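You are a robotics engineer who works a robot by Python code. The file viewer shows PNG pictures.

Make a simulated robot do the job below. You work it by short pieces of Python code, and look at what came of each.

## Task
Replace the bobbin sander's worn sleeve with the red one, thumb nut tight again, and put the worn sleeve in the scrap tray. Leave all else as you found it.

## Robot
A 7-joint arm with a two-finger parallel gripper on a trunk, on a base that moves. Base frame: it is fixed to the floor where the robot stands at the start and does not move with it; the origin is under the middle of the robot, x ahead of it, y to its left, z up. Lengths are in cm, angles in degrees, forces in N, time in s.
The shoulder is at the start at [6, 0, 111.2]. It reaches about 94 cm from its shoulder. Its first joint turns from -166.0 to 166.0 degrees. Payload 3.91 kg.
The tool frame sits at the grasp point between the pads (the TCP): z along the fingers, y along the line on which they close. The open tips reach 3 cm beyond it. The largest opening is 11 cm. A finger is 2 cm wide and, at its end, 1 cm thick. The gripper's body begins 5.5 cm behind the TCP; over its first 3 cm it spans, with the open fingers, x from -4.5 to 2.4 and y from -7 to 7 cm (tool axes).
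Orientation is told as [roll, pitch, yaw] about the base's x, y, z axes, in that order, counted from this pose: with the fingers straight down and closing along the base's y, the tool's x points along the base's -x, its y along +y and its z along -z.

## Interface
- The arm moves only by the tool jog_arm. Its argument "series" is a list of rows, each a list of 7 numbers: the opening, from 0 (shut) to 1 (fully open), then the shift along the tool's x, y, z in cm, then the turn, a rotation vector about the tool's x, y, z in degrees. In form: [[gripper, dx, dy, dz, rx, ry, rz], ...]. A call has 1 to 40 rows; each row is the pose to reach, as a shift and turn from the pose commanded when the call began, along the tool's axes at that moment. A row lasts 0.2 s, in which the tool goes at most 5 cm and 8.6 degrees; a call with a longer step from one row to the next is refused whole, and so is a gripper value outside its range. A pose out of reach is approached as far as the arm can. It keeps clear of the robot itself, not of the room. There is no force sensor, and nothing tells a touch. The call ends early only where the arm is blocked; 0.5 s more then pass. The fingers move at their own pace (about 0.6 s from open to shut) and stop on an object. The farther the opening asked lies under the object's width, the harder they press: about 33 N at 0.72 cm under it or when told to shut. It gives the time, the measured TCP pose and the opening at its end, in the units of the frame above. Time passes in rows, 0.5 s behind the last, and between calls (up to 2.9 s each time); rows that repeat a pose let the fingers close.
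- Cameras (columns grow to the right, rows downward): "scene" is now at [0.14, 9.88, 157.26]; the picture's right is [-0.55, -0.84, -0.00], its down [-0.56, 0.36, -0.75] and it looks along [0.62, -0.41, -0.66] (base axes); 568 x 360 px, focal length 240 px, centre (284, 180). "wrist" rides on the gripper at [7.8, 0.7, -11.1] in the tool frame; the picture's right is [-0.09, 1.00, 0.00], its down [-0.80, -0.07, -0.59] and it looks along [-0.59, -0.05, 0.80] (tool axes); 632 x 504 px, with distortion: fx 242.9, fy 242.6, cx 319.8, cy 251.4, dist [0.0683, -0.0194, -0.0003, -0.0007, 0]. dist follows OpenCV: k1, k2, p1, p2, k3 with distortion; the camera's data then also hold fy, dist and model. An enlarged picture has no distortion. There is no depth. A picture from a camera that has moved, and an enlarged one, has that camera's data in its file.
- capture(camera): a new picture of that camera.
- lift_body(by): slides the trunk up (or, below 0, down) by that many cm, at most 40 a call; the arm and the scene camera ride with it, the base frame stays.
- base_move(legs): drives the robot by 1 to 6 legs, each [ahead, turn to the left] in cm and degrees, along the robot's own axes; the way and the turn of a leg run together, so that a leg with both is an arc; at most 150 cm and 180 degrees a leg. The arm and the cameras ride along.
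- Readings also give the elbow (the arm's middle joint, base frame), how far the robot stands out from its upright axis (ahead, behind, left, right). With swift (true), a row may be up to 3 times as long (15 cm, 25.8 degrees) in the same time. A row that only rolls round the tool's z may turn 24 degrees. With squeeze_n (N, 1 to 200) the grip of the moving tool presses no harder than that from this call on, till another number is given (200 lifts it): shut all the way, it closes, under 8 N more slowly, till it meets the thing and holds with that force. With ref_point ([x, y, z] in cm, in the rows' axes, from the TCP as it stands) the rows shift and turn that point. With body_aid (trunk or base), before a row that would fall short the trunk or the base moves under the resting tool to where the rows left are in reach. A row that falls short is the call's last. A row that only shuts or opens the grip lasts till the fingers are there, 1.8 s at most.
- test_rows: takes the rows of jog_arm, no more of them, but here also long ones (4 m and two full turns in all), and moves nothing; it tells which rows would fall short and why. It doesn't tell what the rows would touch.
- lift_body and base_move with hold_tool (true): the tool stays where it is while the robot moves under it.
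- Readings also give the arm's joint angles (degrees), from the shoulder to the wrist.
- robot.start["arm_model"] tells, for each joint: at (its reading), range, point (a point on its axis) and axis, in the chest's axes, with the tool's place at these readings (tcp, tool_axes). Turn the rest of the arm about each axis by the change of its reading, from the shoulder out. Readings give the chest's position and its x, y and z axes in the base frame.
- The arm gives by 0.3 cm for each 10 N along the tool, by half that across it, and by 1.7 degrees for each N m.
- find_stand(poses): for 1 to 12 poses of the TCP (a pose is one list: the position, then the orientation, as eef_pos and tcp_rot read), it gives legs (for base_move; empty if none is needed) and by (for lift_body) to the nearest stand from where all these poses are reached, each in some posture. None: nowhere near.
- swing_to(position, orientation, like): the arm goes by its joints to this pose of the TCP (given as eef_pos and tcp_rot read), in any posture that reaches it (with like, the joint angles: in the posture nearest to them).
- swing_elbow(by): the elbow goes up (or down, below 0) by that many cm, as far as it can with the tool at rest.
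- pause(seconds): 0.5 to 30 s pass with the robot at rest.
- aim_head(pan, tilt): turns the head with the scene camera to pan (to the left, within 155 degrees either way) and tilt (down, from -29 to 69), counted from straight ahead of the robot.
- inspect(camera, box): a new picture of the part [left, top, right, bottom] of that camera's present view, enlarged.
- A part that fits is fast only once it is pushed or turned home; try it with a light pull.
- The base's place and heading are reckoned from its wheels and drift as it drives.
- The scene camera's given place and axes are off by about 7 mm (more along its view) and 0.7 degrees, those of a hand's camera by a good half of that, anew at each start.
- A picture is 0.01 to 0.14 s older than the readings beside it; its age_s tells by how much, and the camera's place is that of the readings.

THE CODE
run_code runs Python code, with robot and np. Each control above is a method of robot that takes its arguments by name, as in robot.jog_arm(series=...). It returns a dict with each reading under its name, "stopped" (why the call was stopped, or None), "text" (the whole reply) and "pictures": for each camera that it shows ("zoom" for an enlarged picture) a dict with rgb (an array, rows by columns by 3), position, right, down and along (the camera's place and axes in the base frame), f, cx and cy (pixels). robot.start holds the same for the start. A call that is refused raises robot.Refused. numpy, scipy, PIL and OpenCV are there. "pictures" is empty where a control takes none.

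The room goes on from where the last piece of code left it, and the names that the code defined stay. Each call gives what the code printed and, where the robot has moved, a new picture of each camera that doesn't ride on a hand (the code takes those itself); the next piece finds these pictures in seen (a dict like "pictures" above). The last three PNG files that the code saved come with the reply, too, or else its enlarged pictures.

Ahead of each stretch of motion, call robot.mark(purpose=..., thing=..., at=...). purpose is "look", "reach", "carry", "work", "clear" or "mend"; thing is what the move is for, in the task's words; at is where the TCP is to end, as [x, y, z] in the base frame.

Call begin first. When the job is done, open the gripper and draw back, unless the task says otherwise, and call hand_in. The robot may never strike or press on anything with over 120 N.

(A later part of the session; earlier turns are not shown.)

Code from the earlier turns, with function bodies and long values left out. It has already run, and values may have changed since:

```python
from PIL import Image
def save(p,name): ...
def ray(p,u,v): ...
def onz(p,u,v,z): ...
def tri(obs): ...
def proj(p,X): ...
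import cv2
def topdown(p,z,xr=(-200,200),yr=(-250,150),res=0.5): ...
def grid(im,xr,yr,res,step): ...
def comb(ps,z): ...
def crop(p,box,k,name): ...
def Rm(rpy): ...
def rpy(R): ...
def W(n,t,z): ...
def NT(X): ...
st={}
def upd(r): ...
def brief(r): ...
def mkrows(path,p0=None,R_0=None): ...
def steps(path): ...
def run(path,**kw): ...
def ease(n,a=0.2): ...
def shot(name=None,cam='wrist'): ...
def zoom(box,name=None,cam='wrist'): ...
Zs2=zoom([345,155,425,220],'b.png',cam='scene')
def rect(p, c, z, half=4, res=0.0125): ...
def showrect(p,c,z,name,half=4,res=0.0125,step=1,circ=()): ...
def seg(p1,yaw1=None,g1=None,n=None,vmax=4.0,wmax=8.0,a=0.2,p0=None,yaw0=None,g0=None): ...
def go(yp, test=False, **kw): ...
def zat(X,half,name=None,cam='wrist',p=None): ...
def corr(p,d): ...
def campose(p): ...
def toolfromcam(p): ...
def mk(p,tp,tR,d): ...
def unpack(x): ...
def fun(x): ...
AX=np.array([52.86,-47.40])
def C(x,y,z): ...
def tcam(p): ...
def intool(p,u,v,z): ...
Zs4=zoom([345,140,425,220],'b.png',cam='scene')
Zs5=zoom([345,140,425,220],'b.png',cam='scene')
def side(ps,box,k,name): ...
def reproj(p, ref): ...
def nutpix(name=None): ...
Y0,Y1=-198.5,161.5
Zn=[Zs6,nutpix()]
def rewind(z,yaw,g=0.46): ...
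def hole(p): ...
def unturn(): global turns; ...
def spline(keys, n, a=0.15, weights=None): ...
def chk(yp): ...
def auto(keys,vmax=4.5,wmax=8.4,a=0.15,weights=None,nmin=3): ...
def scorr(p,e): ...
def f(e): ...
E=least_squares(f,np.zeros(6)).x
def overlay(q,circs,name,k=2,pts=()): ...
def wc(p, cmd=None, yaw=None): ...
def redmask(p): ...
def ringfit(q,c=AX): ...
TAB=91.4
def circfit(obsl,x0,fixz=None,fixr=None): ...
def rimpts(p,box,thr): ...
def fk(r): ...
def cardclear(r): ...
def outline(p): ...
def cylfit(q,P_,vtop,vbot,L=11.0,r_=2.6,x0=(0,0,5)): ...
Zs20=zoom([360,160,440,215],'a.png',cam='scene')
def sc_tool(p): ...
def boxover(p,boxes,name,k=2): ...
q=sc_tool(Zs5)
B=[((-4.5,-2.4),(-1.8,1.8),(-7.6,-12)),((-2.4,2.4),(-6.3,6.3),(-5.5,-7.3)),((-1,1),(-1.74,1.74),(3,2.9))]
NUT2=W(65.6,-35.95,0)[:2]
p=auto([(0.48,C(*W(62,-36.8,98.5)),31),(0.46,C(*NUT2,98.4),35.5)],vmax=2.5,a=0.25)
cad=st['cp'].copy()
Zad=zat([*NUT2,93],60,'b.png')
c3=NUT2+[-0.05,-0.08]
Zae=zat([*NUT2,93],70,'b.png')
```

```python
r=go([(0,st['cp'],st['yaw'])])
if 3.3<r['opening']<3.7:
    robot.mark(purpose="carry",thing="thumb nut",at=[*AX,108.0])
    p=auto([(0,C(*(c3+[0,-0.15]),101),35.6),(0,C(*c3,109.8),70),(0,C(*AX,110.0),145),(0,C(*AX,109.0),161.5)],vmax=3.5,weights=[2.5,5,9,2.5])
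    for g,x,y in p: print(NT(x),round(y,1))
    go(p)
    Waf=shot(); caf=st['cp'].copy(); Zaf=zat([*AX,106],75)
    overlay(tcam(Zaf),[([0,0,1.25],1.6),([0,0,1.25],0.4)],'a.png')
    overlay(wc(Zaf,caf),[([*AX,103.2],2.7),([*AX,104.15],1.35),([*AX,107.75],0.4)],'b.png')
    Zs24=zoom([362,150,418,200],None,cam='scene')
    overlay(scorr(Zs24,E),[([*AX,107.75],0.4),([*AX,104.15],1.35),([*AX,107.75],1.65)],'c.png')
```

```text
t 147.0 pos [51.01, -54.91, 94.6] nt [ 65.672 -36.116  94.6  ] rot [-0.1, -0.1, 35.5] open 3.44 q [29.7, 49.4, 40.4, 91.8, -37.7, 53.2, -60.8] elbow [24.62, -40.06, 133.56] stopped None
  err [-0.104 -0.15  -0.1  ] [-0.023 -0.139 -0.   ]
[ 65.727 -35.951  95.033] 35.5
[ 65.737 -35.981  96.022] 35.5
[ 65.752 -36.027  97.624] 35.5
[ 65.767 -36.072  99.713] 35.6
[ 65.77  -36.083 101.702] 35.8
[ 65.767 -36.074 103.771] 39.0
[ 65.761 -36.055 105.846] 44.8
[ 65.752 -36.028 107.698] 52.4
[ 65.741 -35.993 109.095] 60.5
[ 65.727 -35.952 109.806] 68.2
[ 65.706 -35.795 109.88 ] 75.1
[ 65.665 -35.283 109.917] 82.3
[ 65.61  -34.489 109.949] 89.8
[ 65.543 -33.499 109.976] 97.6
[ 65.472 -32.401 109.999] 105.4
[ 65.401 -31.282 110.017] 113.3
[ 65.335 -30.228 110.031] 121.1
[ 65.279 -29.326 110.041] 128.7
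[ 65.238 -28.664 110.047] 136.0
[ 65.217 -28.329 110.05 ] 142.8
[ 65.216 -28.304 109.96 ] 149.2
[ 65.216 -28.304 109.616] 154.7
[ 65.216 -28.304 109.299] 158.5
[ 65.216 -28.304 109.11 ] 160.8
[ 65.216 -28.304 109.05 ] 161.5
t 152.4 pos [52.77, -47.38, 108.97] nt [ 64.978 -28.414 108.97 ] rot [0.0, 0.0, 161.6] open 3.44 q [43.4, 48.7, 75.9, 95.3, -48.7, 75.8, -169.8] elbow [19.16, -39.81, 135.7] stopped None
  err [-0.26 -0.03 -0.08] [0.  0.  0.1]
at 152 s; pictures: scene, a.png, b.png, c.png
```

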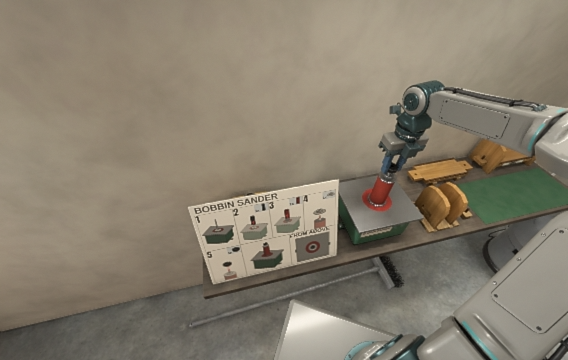

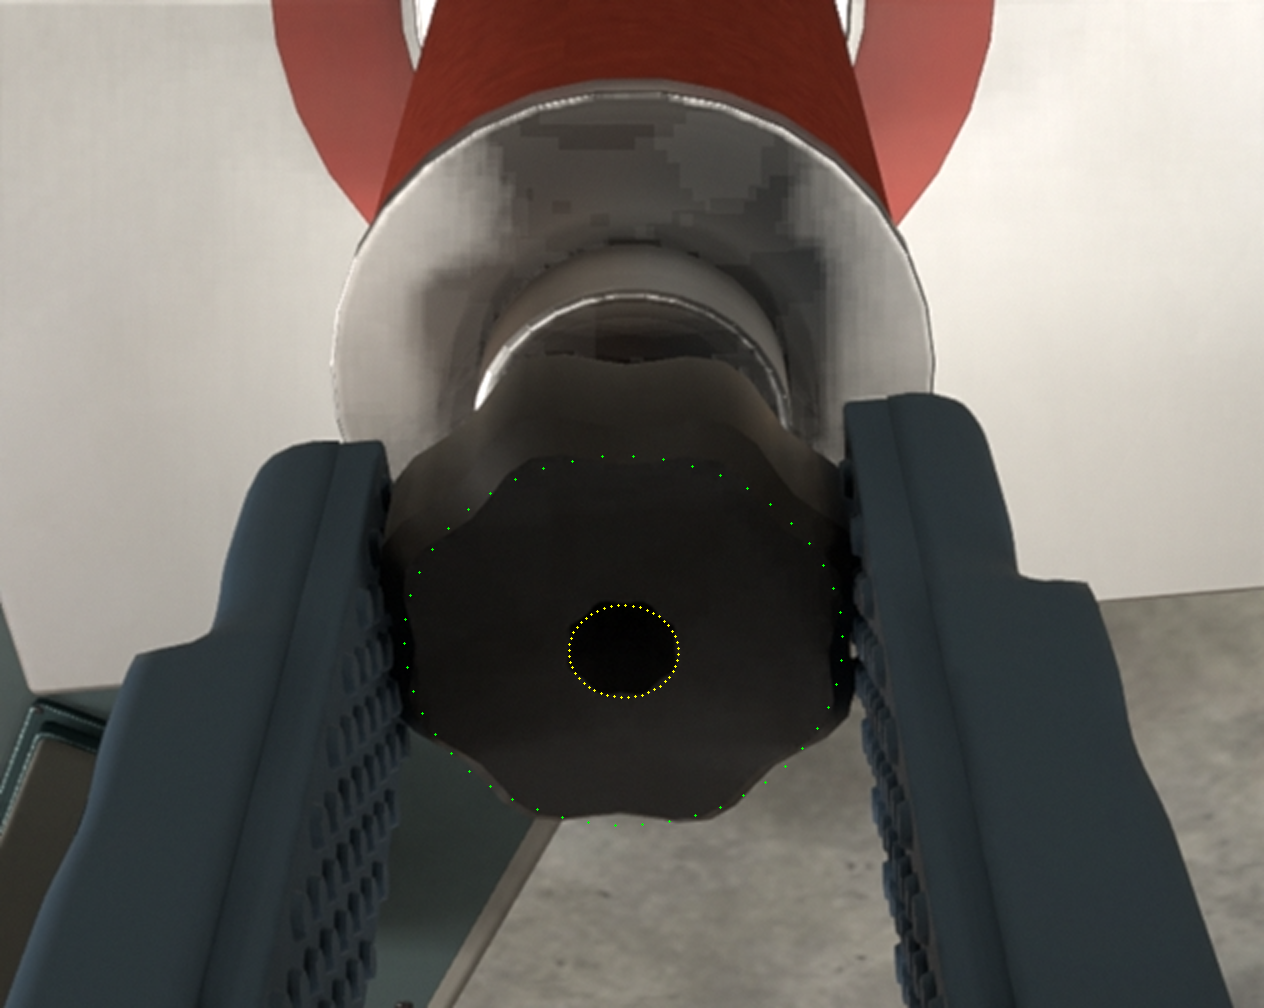

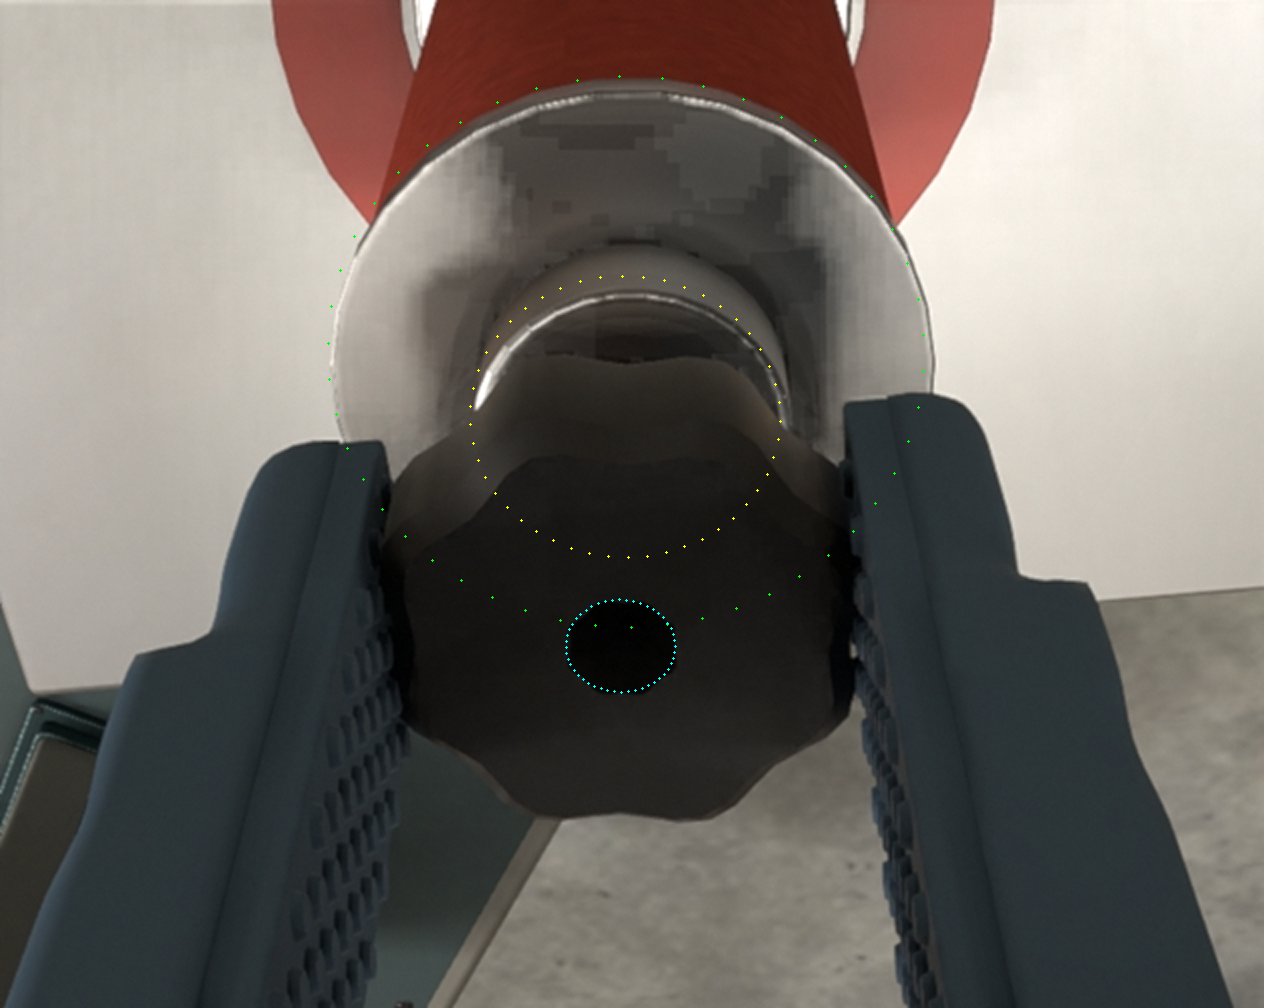

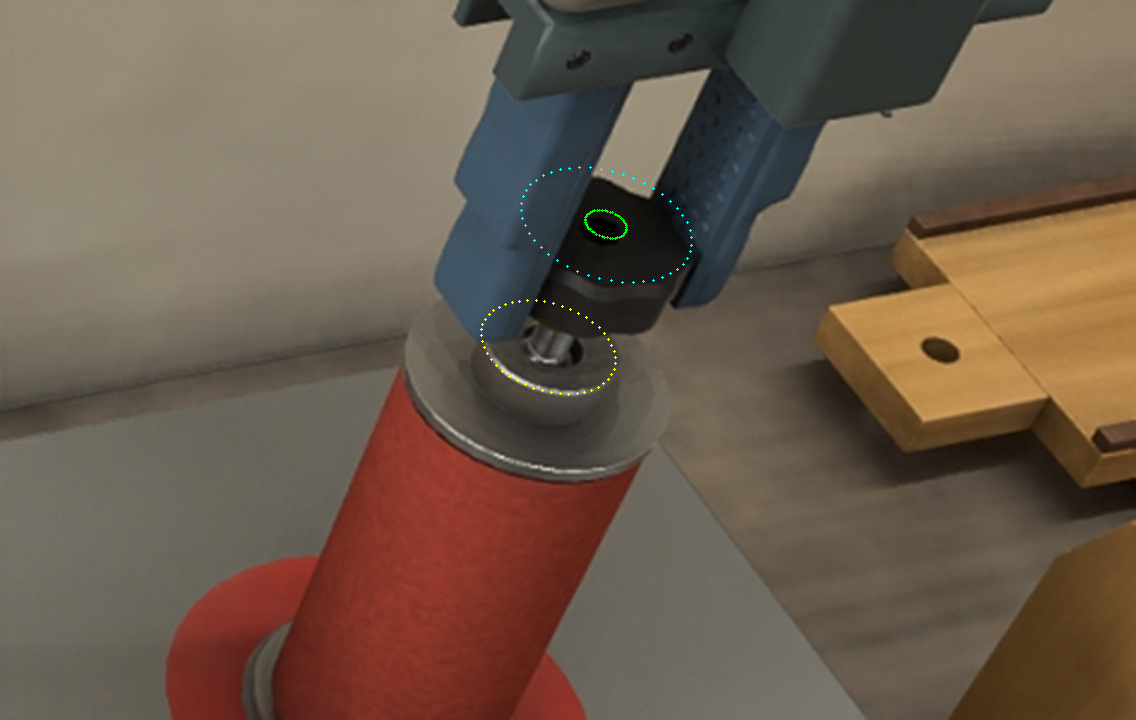

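```python
c4=AX+[-0.03,-0.03]
robot.mark(purpose="work",thing="thumb nut",at=[*AX,107.3])
go(seg(C(*c4,107.7),n=5,a=0.3))
Zm_=[nutpix()]; print(hole(Zm_[-1]))
side([Zn[7],Zm_[-1]],(180,60,440,320),2,'a.png')
```

```text
t 153.6 pos [52.56, -47.44, 108.13] nt [ 64.798 -28.537 108.13 ] rot [0.2, 0.2, 161.5] open 3.44 q [43.2, 49.1, 75.2, 96.1, -49.3, 74.7, -169.3] elbow [19.34, -39.59, 135.07] stopped None
  err [-0.44 -0.06  0.38] [-0.253 -0.126 -0.   ]
[322.58  132.494]
at 154 s; pictures: scene, a.png
```

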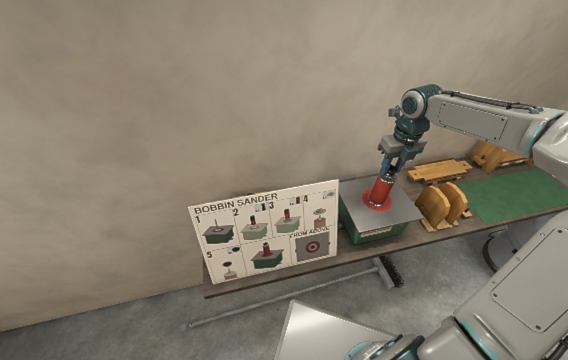

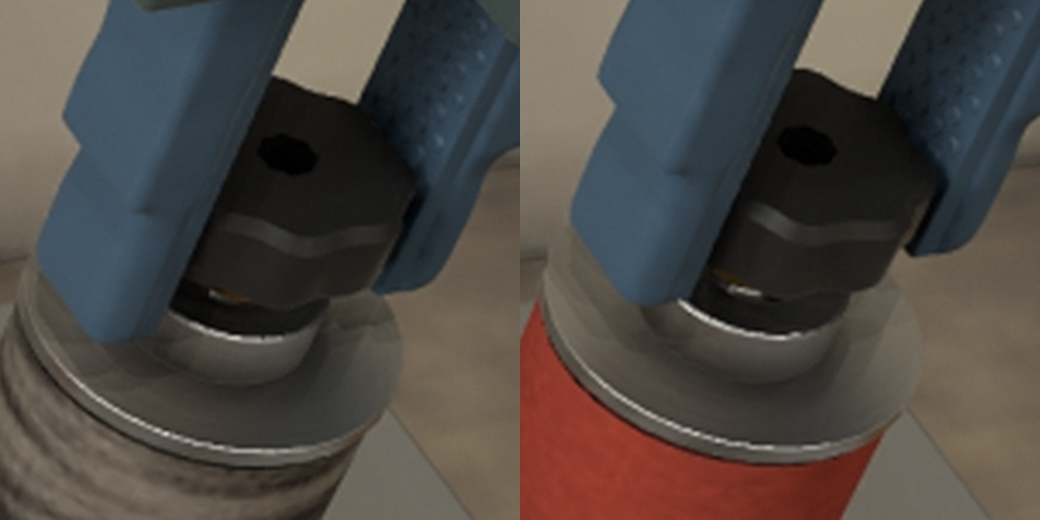

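```python
go(seg(C(*AX,107.68),Y0,0,wmax=20,a=0.12))
Zm_.append(nutpix()); print(hole(Zm_[-1]))
go(seg(C(*AX,108.25),n=2))
Zm_.append(nutpix()); print(hole(Zm_[-1]))
side(Zm_[-3:],(180,60,440,320),1.6,'a.png')
```

```text
t 158.2 pos [52.88, -47.5, 107.96] nt [ 65.12  -28.494 107.96 ] rot [0.3, 0.2, 161.7] open 3.44 q [-5.7, 25.8, -2.7, 96.2, 1.3, 57.8, 151.5] elbow [30.98, -24.5, 143.72] stopped None
  err [-0.15 -0.15  0.23] [-0.348 -0.095  0.199]
[321.351 137.235]
t 158.7 pos [52.89, -47.5, 107.96] nt [ 65.13  -28.491 107.96 ] rot [0.3, 0.1, 161.6] open 3.44 q [-5.8, 25.6, -2.8, 96.3, 1.3, 57.9, 151.5] elbow [30.85, -24.42, 143.54] stopped None
  err [-0.14 -0.15 -0.34] [-0.316  0.     0.1  ]
[322.115 137.214]
at 159 s; pictures: scene, a.png
```

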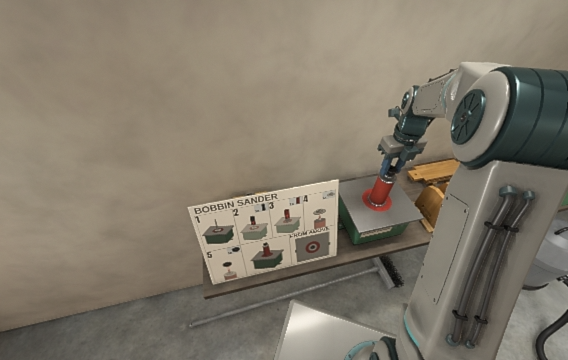

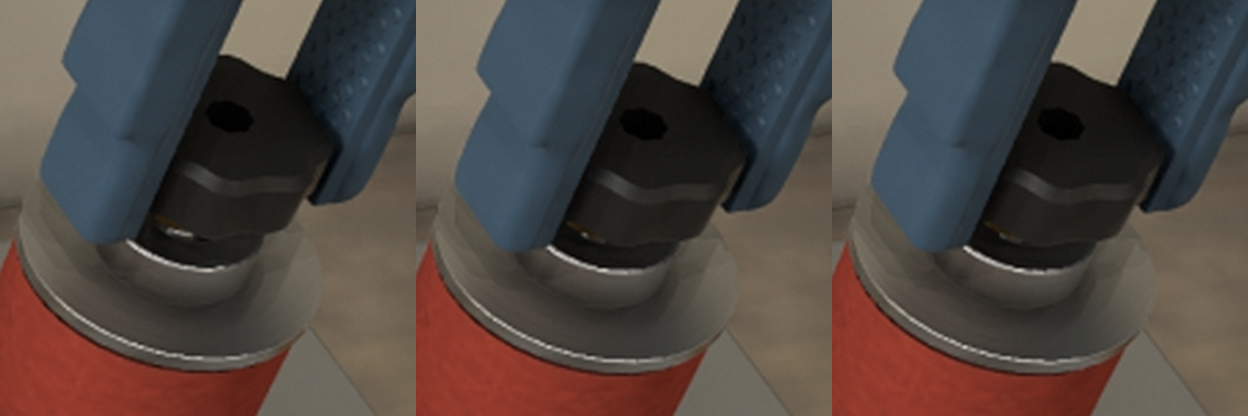

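```python
left=4
for i in range(3):
    z=106.97+0.125*left
    rewind(z,Y1)
    if not 3.3<st['r']['opening']<3.6: print('odd grip'); break
    r=go(seg(C(*AX,z-0.16),Y0,0,wmax=23,a=0.1)); left-=1
    Zm_.append(nutpix()); print('left',left,hole(Zm_[-1]))
    if r['stopped'] or abs(((r['tcp_rot'][2]-Y0)+180)%360-180)>0.8: break
side([Zn[1]]+Zm_[-2:],(180,60,440,320),1.6,'a.png')
shot(); Zag=zat([*AX,104],90,'b.png')
```

```text
t 164.1 pos [52.93, -47.52, 107.43] nt [ 65.174 -28.497 107.43 ] rot [0.2, 0.1, 161.7] open 3.44 q [43.0, 49.6, 74.8, 96.6, -50.0, 74.0, -169.0] elbow [19.37, -40.06, 135.09] stopped None
  err [-0.1  -0.17 -0.09] [-0.221 -0.032  0.2  ]
t 168.1 pos [52.8, -47.48, 107.21] nt [ 65.038 -28.5   107.21 ] rot [0.2, 0.1, 161.2] open 3.43 q [-7.0, 26.2, -4.5, 96.7, 2.3, 57.0, 151.0] elbow [31.39, -24.19, 143.46] stopped None
  err [-0.23 -0.13 -0.15] [-0.221 -0.031 -0.3  ]
left 3 [321.696 140.924]
t 173.3 pos [52.83, -47.49, 107.17] nt [ 65.07 -28.5  107.17] rot [0.2, 0.1, 161.3] open 3.43 q [42.8, 49.4, 74.3, 96.5, -49.6, 73.8, -169.0] elbow [19.38, -40.21, 135.1] stopped None
  err [-0.2   -0.14  -0.225] [-0.221 -0.031 -0.2  ]
t 177.3 pos [52.87, -47.44, 107.13] nt [ 65.092 -28.44  107.13 ] rot [0.3, 0.1, 161.2] open 3.43 q [-6.4, 26.4, -3.5, 96.7, 1.7, 56.9, 151.6] elbow [31.64, -24.43, 143.47] stopped None
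  err [-0.16  -0.09  -0.105] [-0.316  0.001 -0.3  ]
left 2 [318.712 143.296]
t 182.6 pos [52.92, -47.56, 107.18] nt [ 65.177 -28.538 107.18 ] rot [0.0, -0.3, 161.7] open 3.43 q [42.7, 49.9, 74.6, 96.3, -50.1, 74.4, -168.9] elbow [19.35, -40.67, 134.69] stopped None
  err [-0.11 -0.21 -0.09] [0.095 0.285 0.2  ]
t 186.6 pos [52.89, -47.42, 107.03] nt [ 65.105 -28.415 107.03 ] rot [0.0, 0.0, 161.5] open 3.43 q [-7.5, 26.5, -5.0, 96.6, 2.6, 57.0, 150.7] elbow [31.63, -24.49, 143.45] stopped None
  err [-0.14 -0.07 -0.08] [ 0.  0. -0.]
left 1 [319.122 146.367]
at 187 s; pictures: scene, a.png, b.png
```

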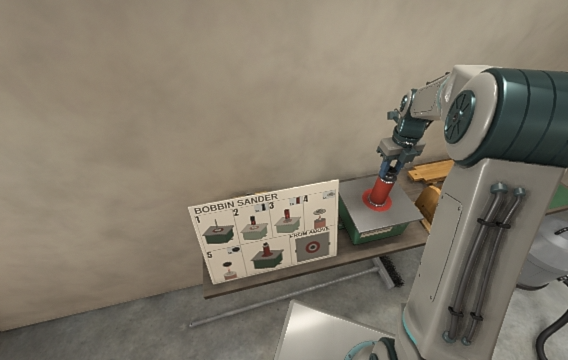

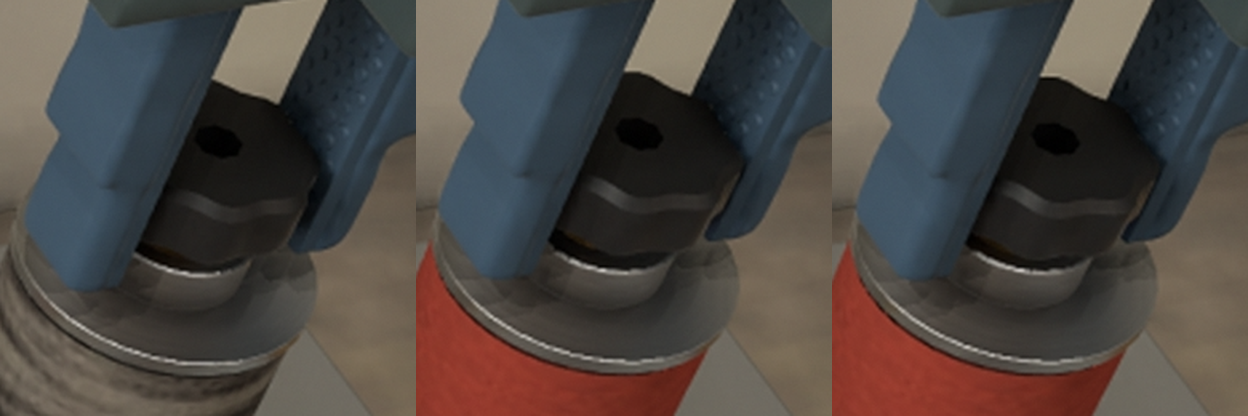

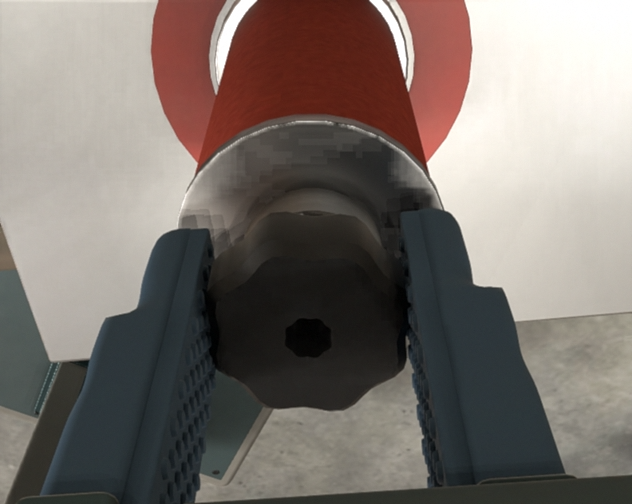

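```python
def lag(): return ((st['r']['tcp_rot'][2]-st['yaw'])+180)%360-180
rewind(107.08,Y1)
shot(); Zref=zoom([265,195,370,279])
def nutrel(name=None):
    z=zoom([265,195,370,279],name); return z
go(seg(C(*AX,106.96),Y1-270,0,wmax=22,a=0.15)); print('lag',lag())
Zt_=[nutrel()]
while abs(lag())<0.8 and st['r']['opening']<3.5 and st['yaw']>Y0+1:
    go(seg(st['cp'],st['yaw']-30,0,n=3)); print('yaw',st['yaw'],'lag',lag()); Zt_.append(nutrel())
Zm_.append(nutpix()); print(hole(Zm_[-1]))
side([Zref,Zt_[0],Zt_[-1]],(0,0,632,504),0.66,'a.png')
side([Zn[1]]+Zm_[-2:],(180,60,440,320),1.6,'b.png')
```

```text
t 191.9 pos [52.74, -47.5, 107.01] nt [ 64.987 -28.538 107.01 ] rot [0.0, 0.1, 161.5] open 3.46 q [42.8, 49.3, 73.9, 96.9, -49.6, 73.3, -169.1] elbow [19.06, -40.15, 135.26] stopped None
  err [-0.29 -0.15 -0.12] [-0.032 -0.095  0.   ]
t 195.3 pos [52.83, -47.36, 106.96] nt [ 65.029 -28.377 106.96 ] rot [-0.1, -0.1, -108.9] open 3.46 q [7.4, 27.2, 14.7, 96.8, -8.0, 57.0, 69.4] elbow [28.87, -26.97, 143.33] stopped None
  err [-0.2  -0.01 -0.05] [-0.063  0.127 -0.4  ]
lag -0.4000000000000057
t 196.2 pos [52.83, -47.36, 106.95] nt [ 65.029 -28.377 106.95 ] rot [0.0, 0.0, -138.7] open 3.46 q [2.1, 26.7, 7.7, 96.8, -4.1, 56.8, 96.3] elbow [29.96, -26.04, 143.13] stopped None
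  err [-0.2  -0.01 -0.06] [ 0.   0.  -0.2]
yaw -138.5 lag -0.19999999999998863
t 197.1 pos [52.83, -47.35, 106.94] nt [ 65.026 -28.367 106.94 ] rot [0.0, -0.1, -168.8] open 3.46 q [-1.7, 26.6, 2.6, 96.8, -1.5, 56.6, 124.2] elbow [30.54, -25.08, 143.58] stopped None
  err [-0.2   0.   -0.07] [-0.02   0.098 -0.3  ]
yaw -168.5 lag -0.30000000000001137
t 198.1 pos [52.83, -47.35, 106.93] nt [ 65.026 -28.367 106.93 ] rot [0.0, -0.1, 161.5] open 3.46 q [-6.9, 26.6, -4.3, 96.8, 2.3, 56.6, 150.8] elbow [31.58, -24.56, 143.61] stopped None
  err [-0.2   0.   -0.08] [ 0.032  0.095 -0.   ]
yaw -198.5 lag 0.0
[316.571 149.411]
at 198 s; pictures: scene, a.png, b.png
```

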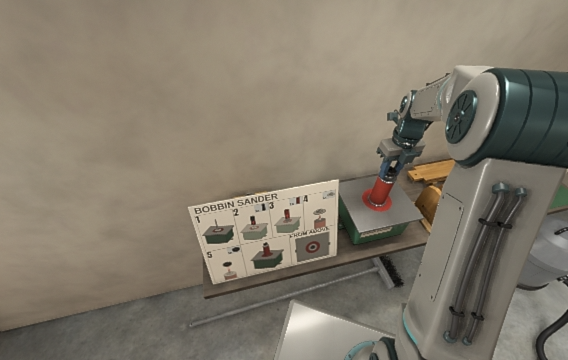

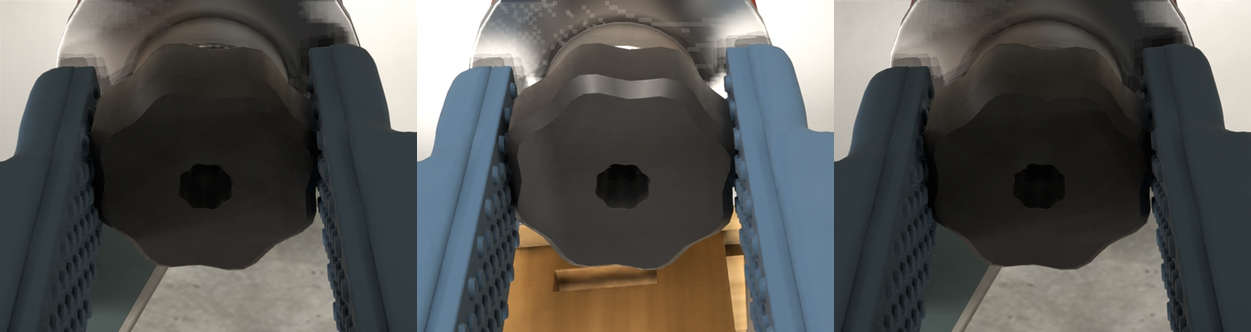

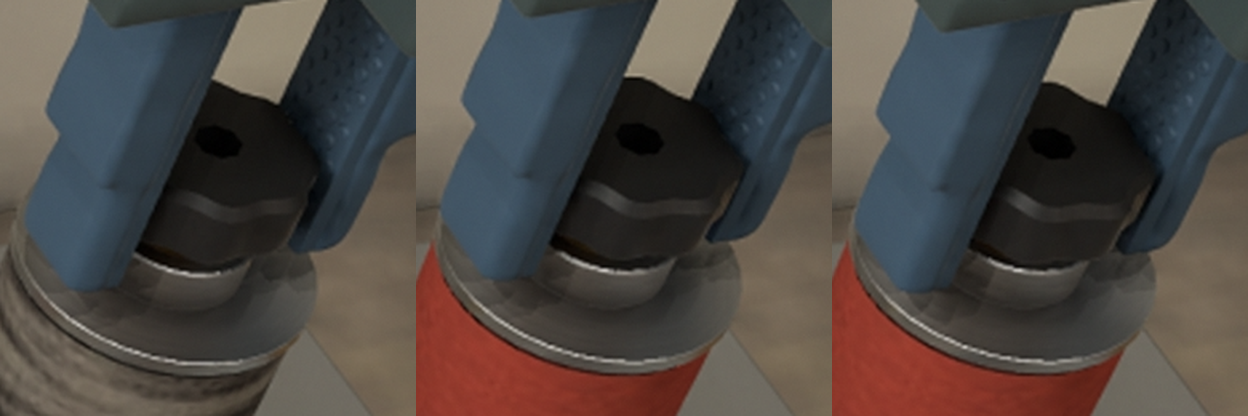

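```python
rewind(106.98,26.5)
Zt_=[nutrel()]
while lag()<0.7 and st['r']['opening']<3.52 and st['yaw']>Y0+1:
    go(seg(C(*AX,106.93),st['yaw']-25,0,n=3)); print('yaw',st['yaw'],'lag',lag()); Zt_.append(nutrel())
Zm_.append(nutpix()); print(hole(Zm_[-1]))
side([Zt_[0],Zt_[-2],Zt_[-1]],(0,0,632,504),0.66,'a.png')
side([Zn[1]]+Zm_[-2:],(180,60,440,320),1.6,'b.png')
```

```text
t 201.8 pos [53.02, -47.39, 107.06] nt [ 65.219 -28.345 107.06 ] rot [-0.1, -0.1, 26.9] open 3.46 q [28.3, 33.3, 44.8, 96.8, -26.2, 60.8, -51.5] elbow [24.49, -32.18, 141.5] stopped None
  err [-0.01 -0.04  0.03] [-0.044 -0.134  0.4  ]
t 202.8 pos [52.96, -47.36, 106.92] nt [ 65.152 -28.336 106.92 ] rot [-0.1, -0.1, 2.6] open 3.46 q [25.4, 31.8, 40.1, 96.8, -23.1, 59.8, -29.7] elbow [25.37, -31.55, 142.15] stopped None
  err [-0.07 -0.01 -0.06] [-0.096 -0.104  1.1  ]
yaw 1.5 lag 1.0999999999999943
[334.618 142.751]
at 203 s; pictures: scene, a.png, b.png
```

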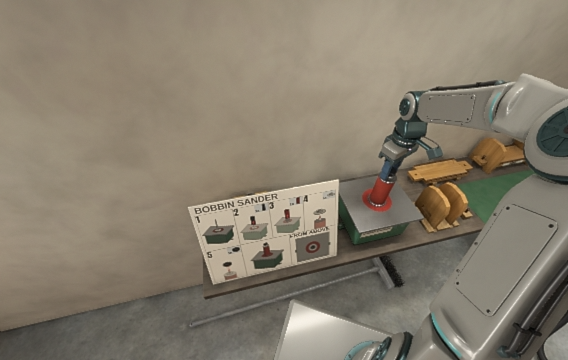

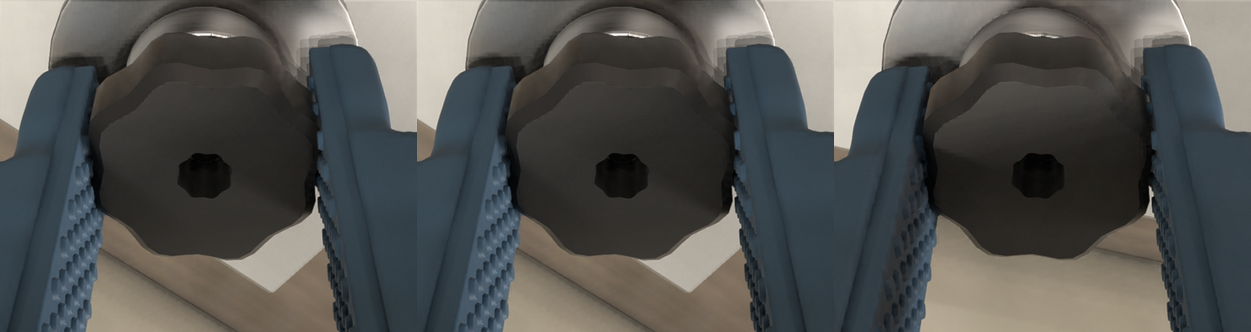

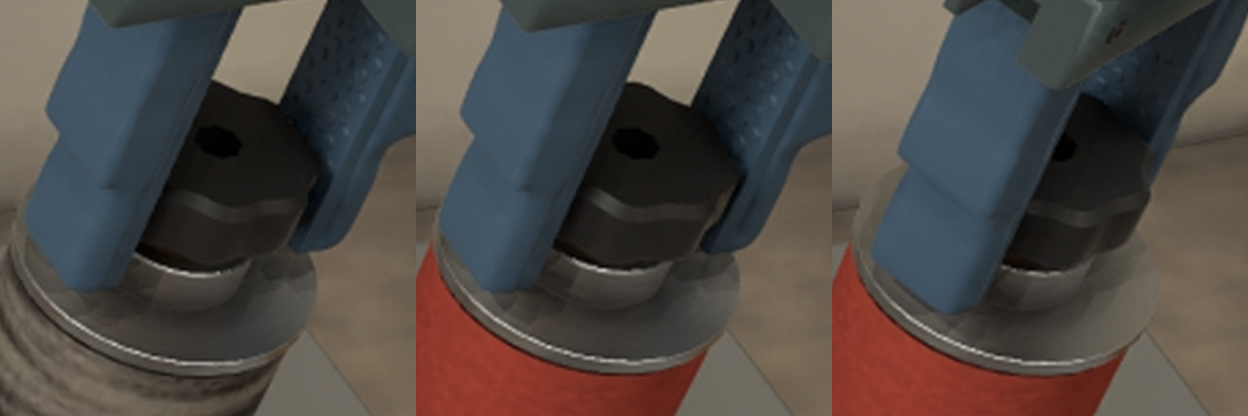

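```python
def phase(z):
    # lobe direction from the nut's far outline, in the tool frame
    q=tcam(z); g=cv2.GaussianBlur(np.asarray(z['rgb']).astype(np.float32).mean(-1),(0,0),1.2)
    angs=np.radians(np.arange(122,239,2.0)); rs=np.arange(1.35,2.25,0.01); R_=[]
    for a in angs:
        uv=np.array([proj(q,[r_*np.cos(a),r_*np.sin(a),1.05]) for r_ in rs]).astype(np.float32)
        v=cv2.remap(g,uv[None,:,0].copy(),uv[None,:,1].copy(),cv2.INTER_LINEAR)[0]
        R_.append(rs[np.argmax(np.diff(v))])
    R_=np.array(R_); A=np.c_[np.ones_like(angs),np.cos(angs),np.sin(angs),np.cos(8*angs),np.sin(8*angs)]
    c=np.linalg.lstsq(A,R_,rcond=None)[0]
    return round(np.degrees(np.arctan2(c[4],c[3]))/8%45,1),round(np.hypot(c[3],c[4]),3)
print([phase(z) for z in [Zref]+Zt_])
go(seg(st['cp'],st['yaw']-12,0,n=3)); print('yaw',st['yaw'],'lag',lag()); Zt_.append(nutrel()); print(phase(Zt_[-1]))
side(Zt_[-3:],(0,0,632,504),0.66,'a.png')
```

```text
[(np.float64(30.6), np.float64(0.077)), (np.float64(32.1), np.float64(0.08)), (np.float64(33.2), np.float64(0.088))]
t 203.7 pos [52.86, -47.44, 106.87] nt [ 65.082 -28.443 106.87 ] rot [-0.1, -0.2, -9.6] open 3.48 q [23.4, 30.9, 37.1, 96.9, -21.1, 59.2, -19.2] elbow [25.39, -30.69, 142.25] stopped None
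  err [-0.17 -0.09 -0.11] [-0.133 -0.179  0.9  ]
yaw -10.5 lag 0.9000000000000057
(np.float64(23.8), np.float64(0.09))
at 204 s; pictures: scene, a.png
```

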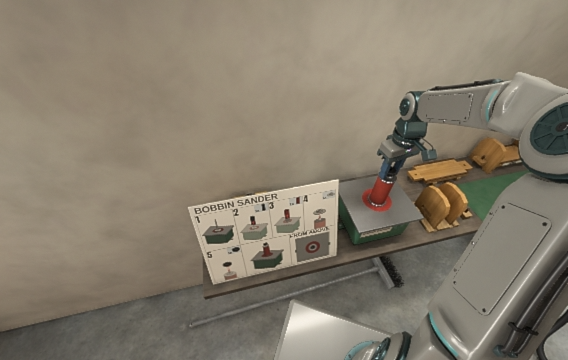

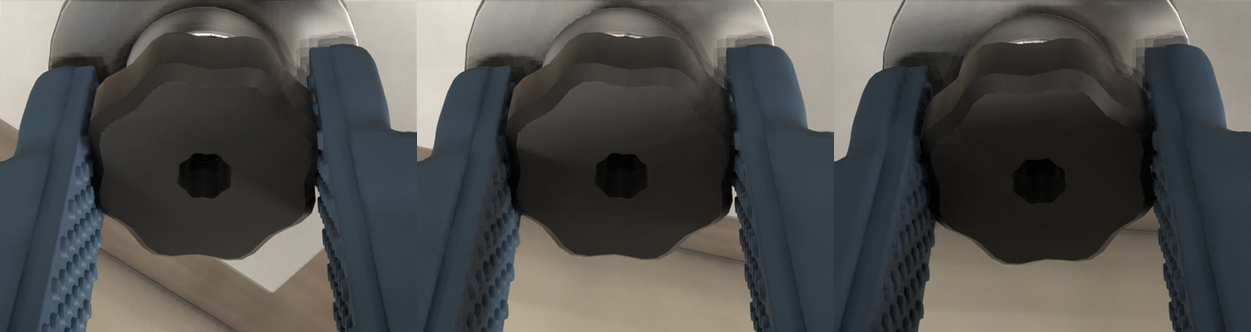

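```python
y_prev=st['r']['tcp_rot'][2]; ph_prev=phase(Zt_[-1])[0]
go(seg(st['cp'],st['yaw']-12,0,n=3)); print('yaw',st['yaw'],'lag',lag()); Zt_.append(nutrel()); ph=phase(Zt_[-1]); print(ph)
print('nut turned CW by',(y_prev-st['r']['tcp_rot'][2])+((ph[0]-ph_prev+22.5)%45-22.5))
side(Zt_[-3:],(0,0,632,504),0.66,'a.png')
```

```text
t 204.5 pos [52.89, -47.46, 106.86] nt [ 65.117 -28.453 106.86 ] rot [0.0, -0.1, -21.8] open 3.43 q [21.3, 30.2, 34.0, 96.8, -19.2, 58.7, -8.5] elbow [25.94, -30.3, 142.42] stopped None
  err [-0.14 -0.11 -0.12] [-0.038 -0.093  0.7  ]
yaw -22.5 lag 0.6999999999999886
(np.float64(12.1), np.float64(0.095))
nut turned CW by 0.5
at 204 s; pictures: scene, a.png
```

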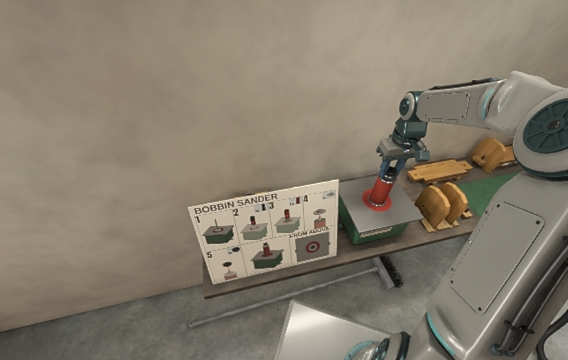

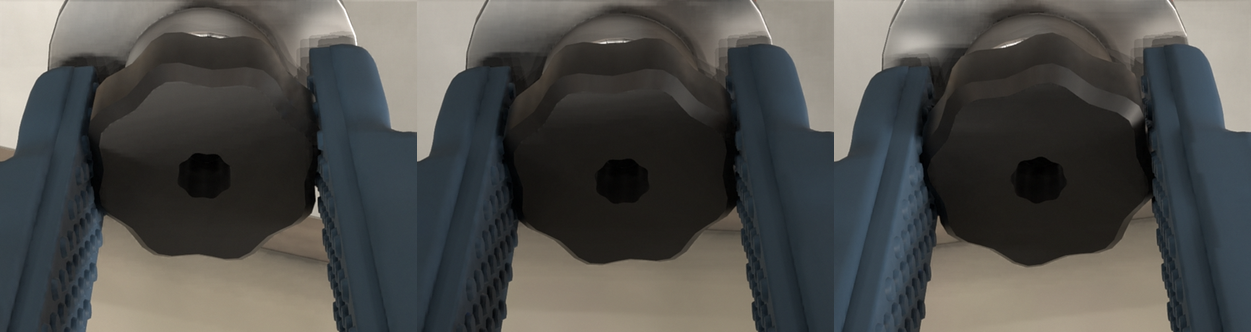

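```python
END=W(63.5,-27,123)
robot.mark(purpose="clear",thing="thumb nut",at=list(END))
p=[(0.5,st['cp'],st['yaw'])]
p+=spline([(0.5,st['cp'],st['yaw']),(0.75,C(*AX,113),st['yaw']),(1,C(*END),st['yaw'])],8,0.25)
go(p)
Wend=shot('c.png')
Ze1=zat(W(77,14.5,84),75,'a.png')
Zs25=zoom([345,155,425,220],None,cam='scene')
side([Zs2,Zs25],(130,30,400,330),2.2,'b.png')
```

```text
t 207.0 pos [51.81, -45.64, 123.0] nt [ 63.52  -27.064 123.   ] rot [-0.1, 0.0, -22.3] open 10.94 q [24.4, 20.0, 38.7, 84.2, -12.6, 80.1, -12.4] elbow [23.58, -24.85, 146.02] stopped None
  err [-0.171 -0.117 -0.05 ] [-0.092  0.038  0.2  ]
at 207 s; pictures: scene, c.png, a.png, b.png
```

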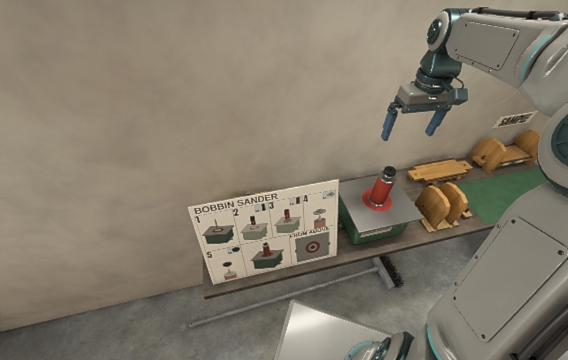

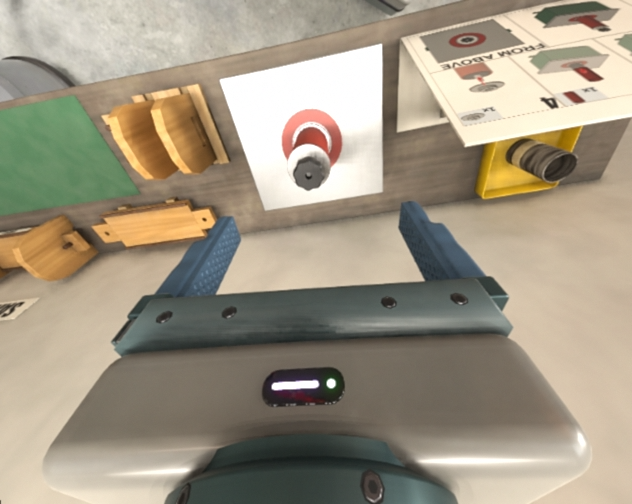

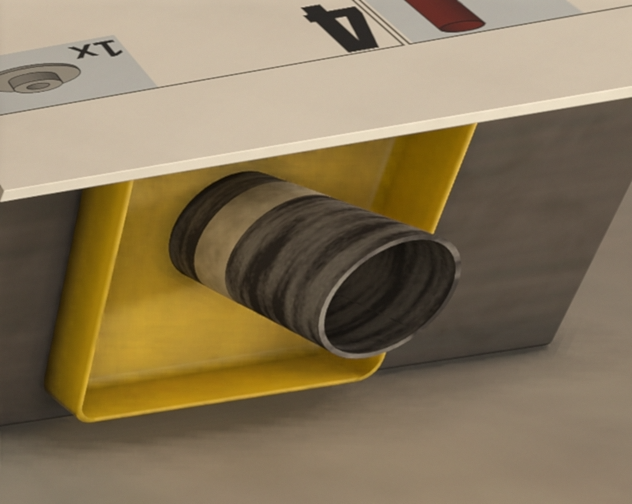

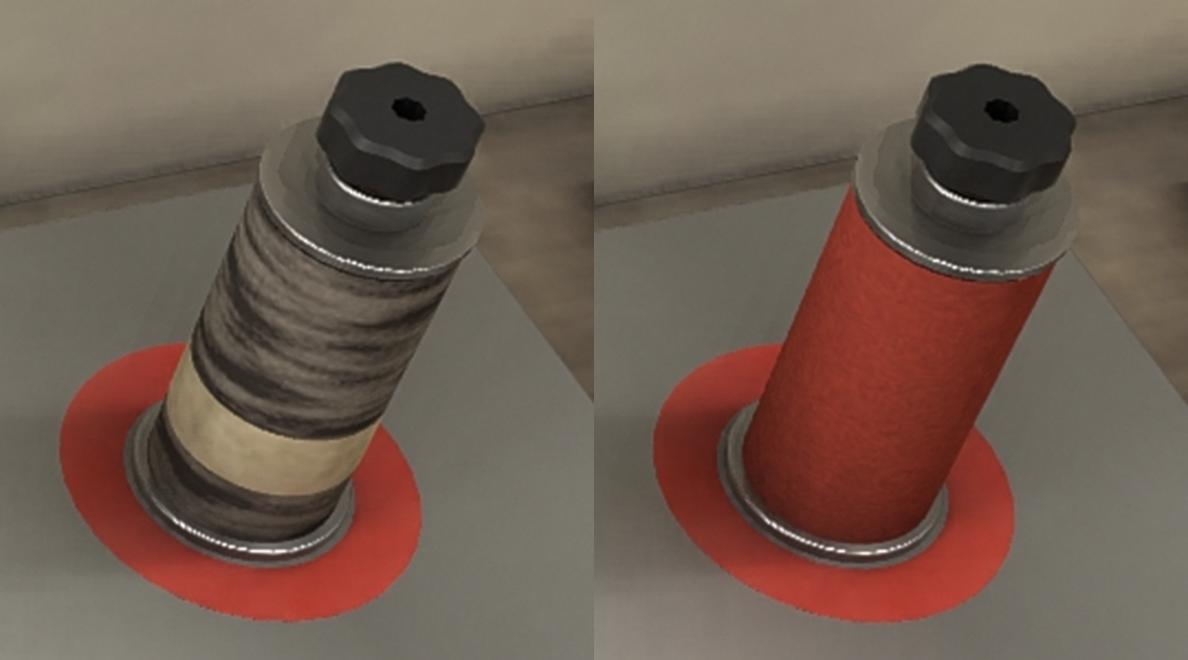

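Request:
hand_in()

```text
Handed in.
```

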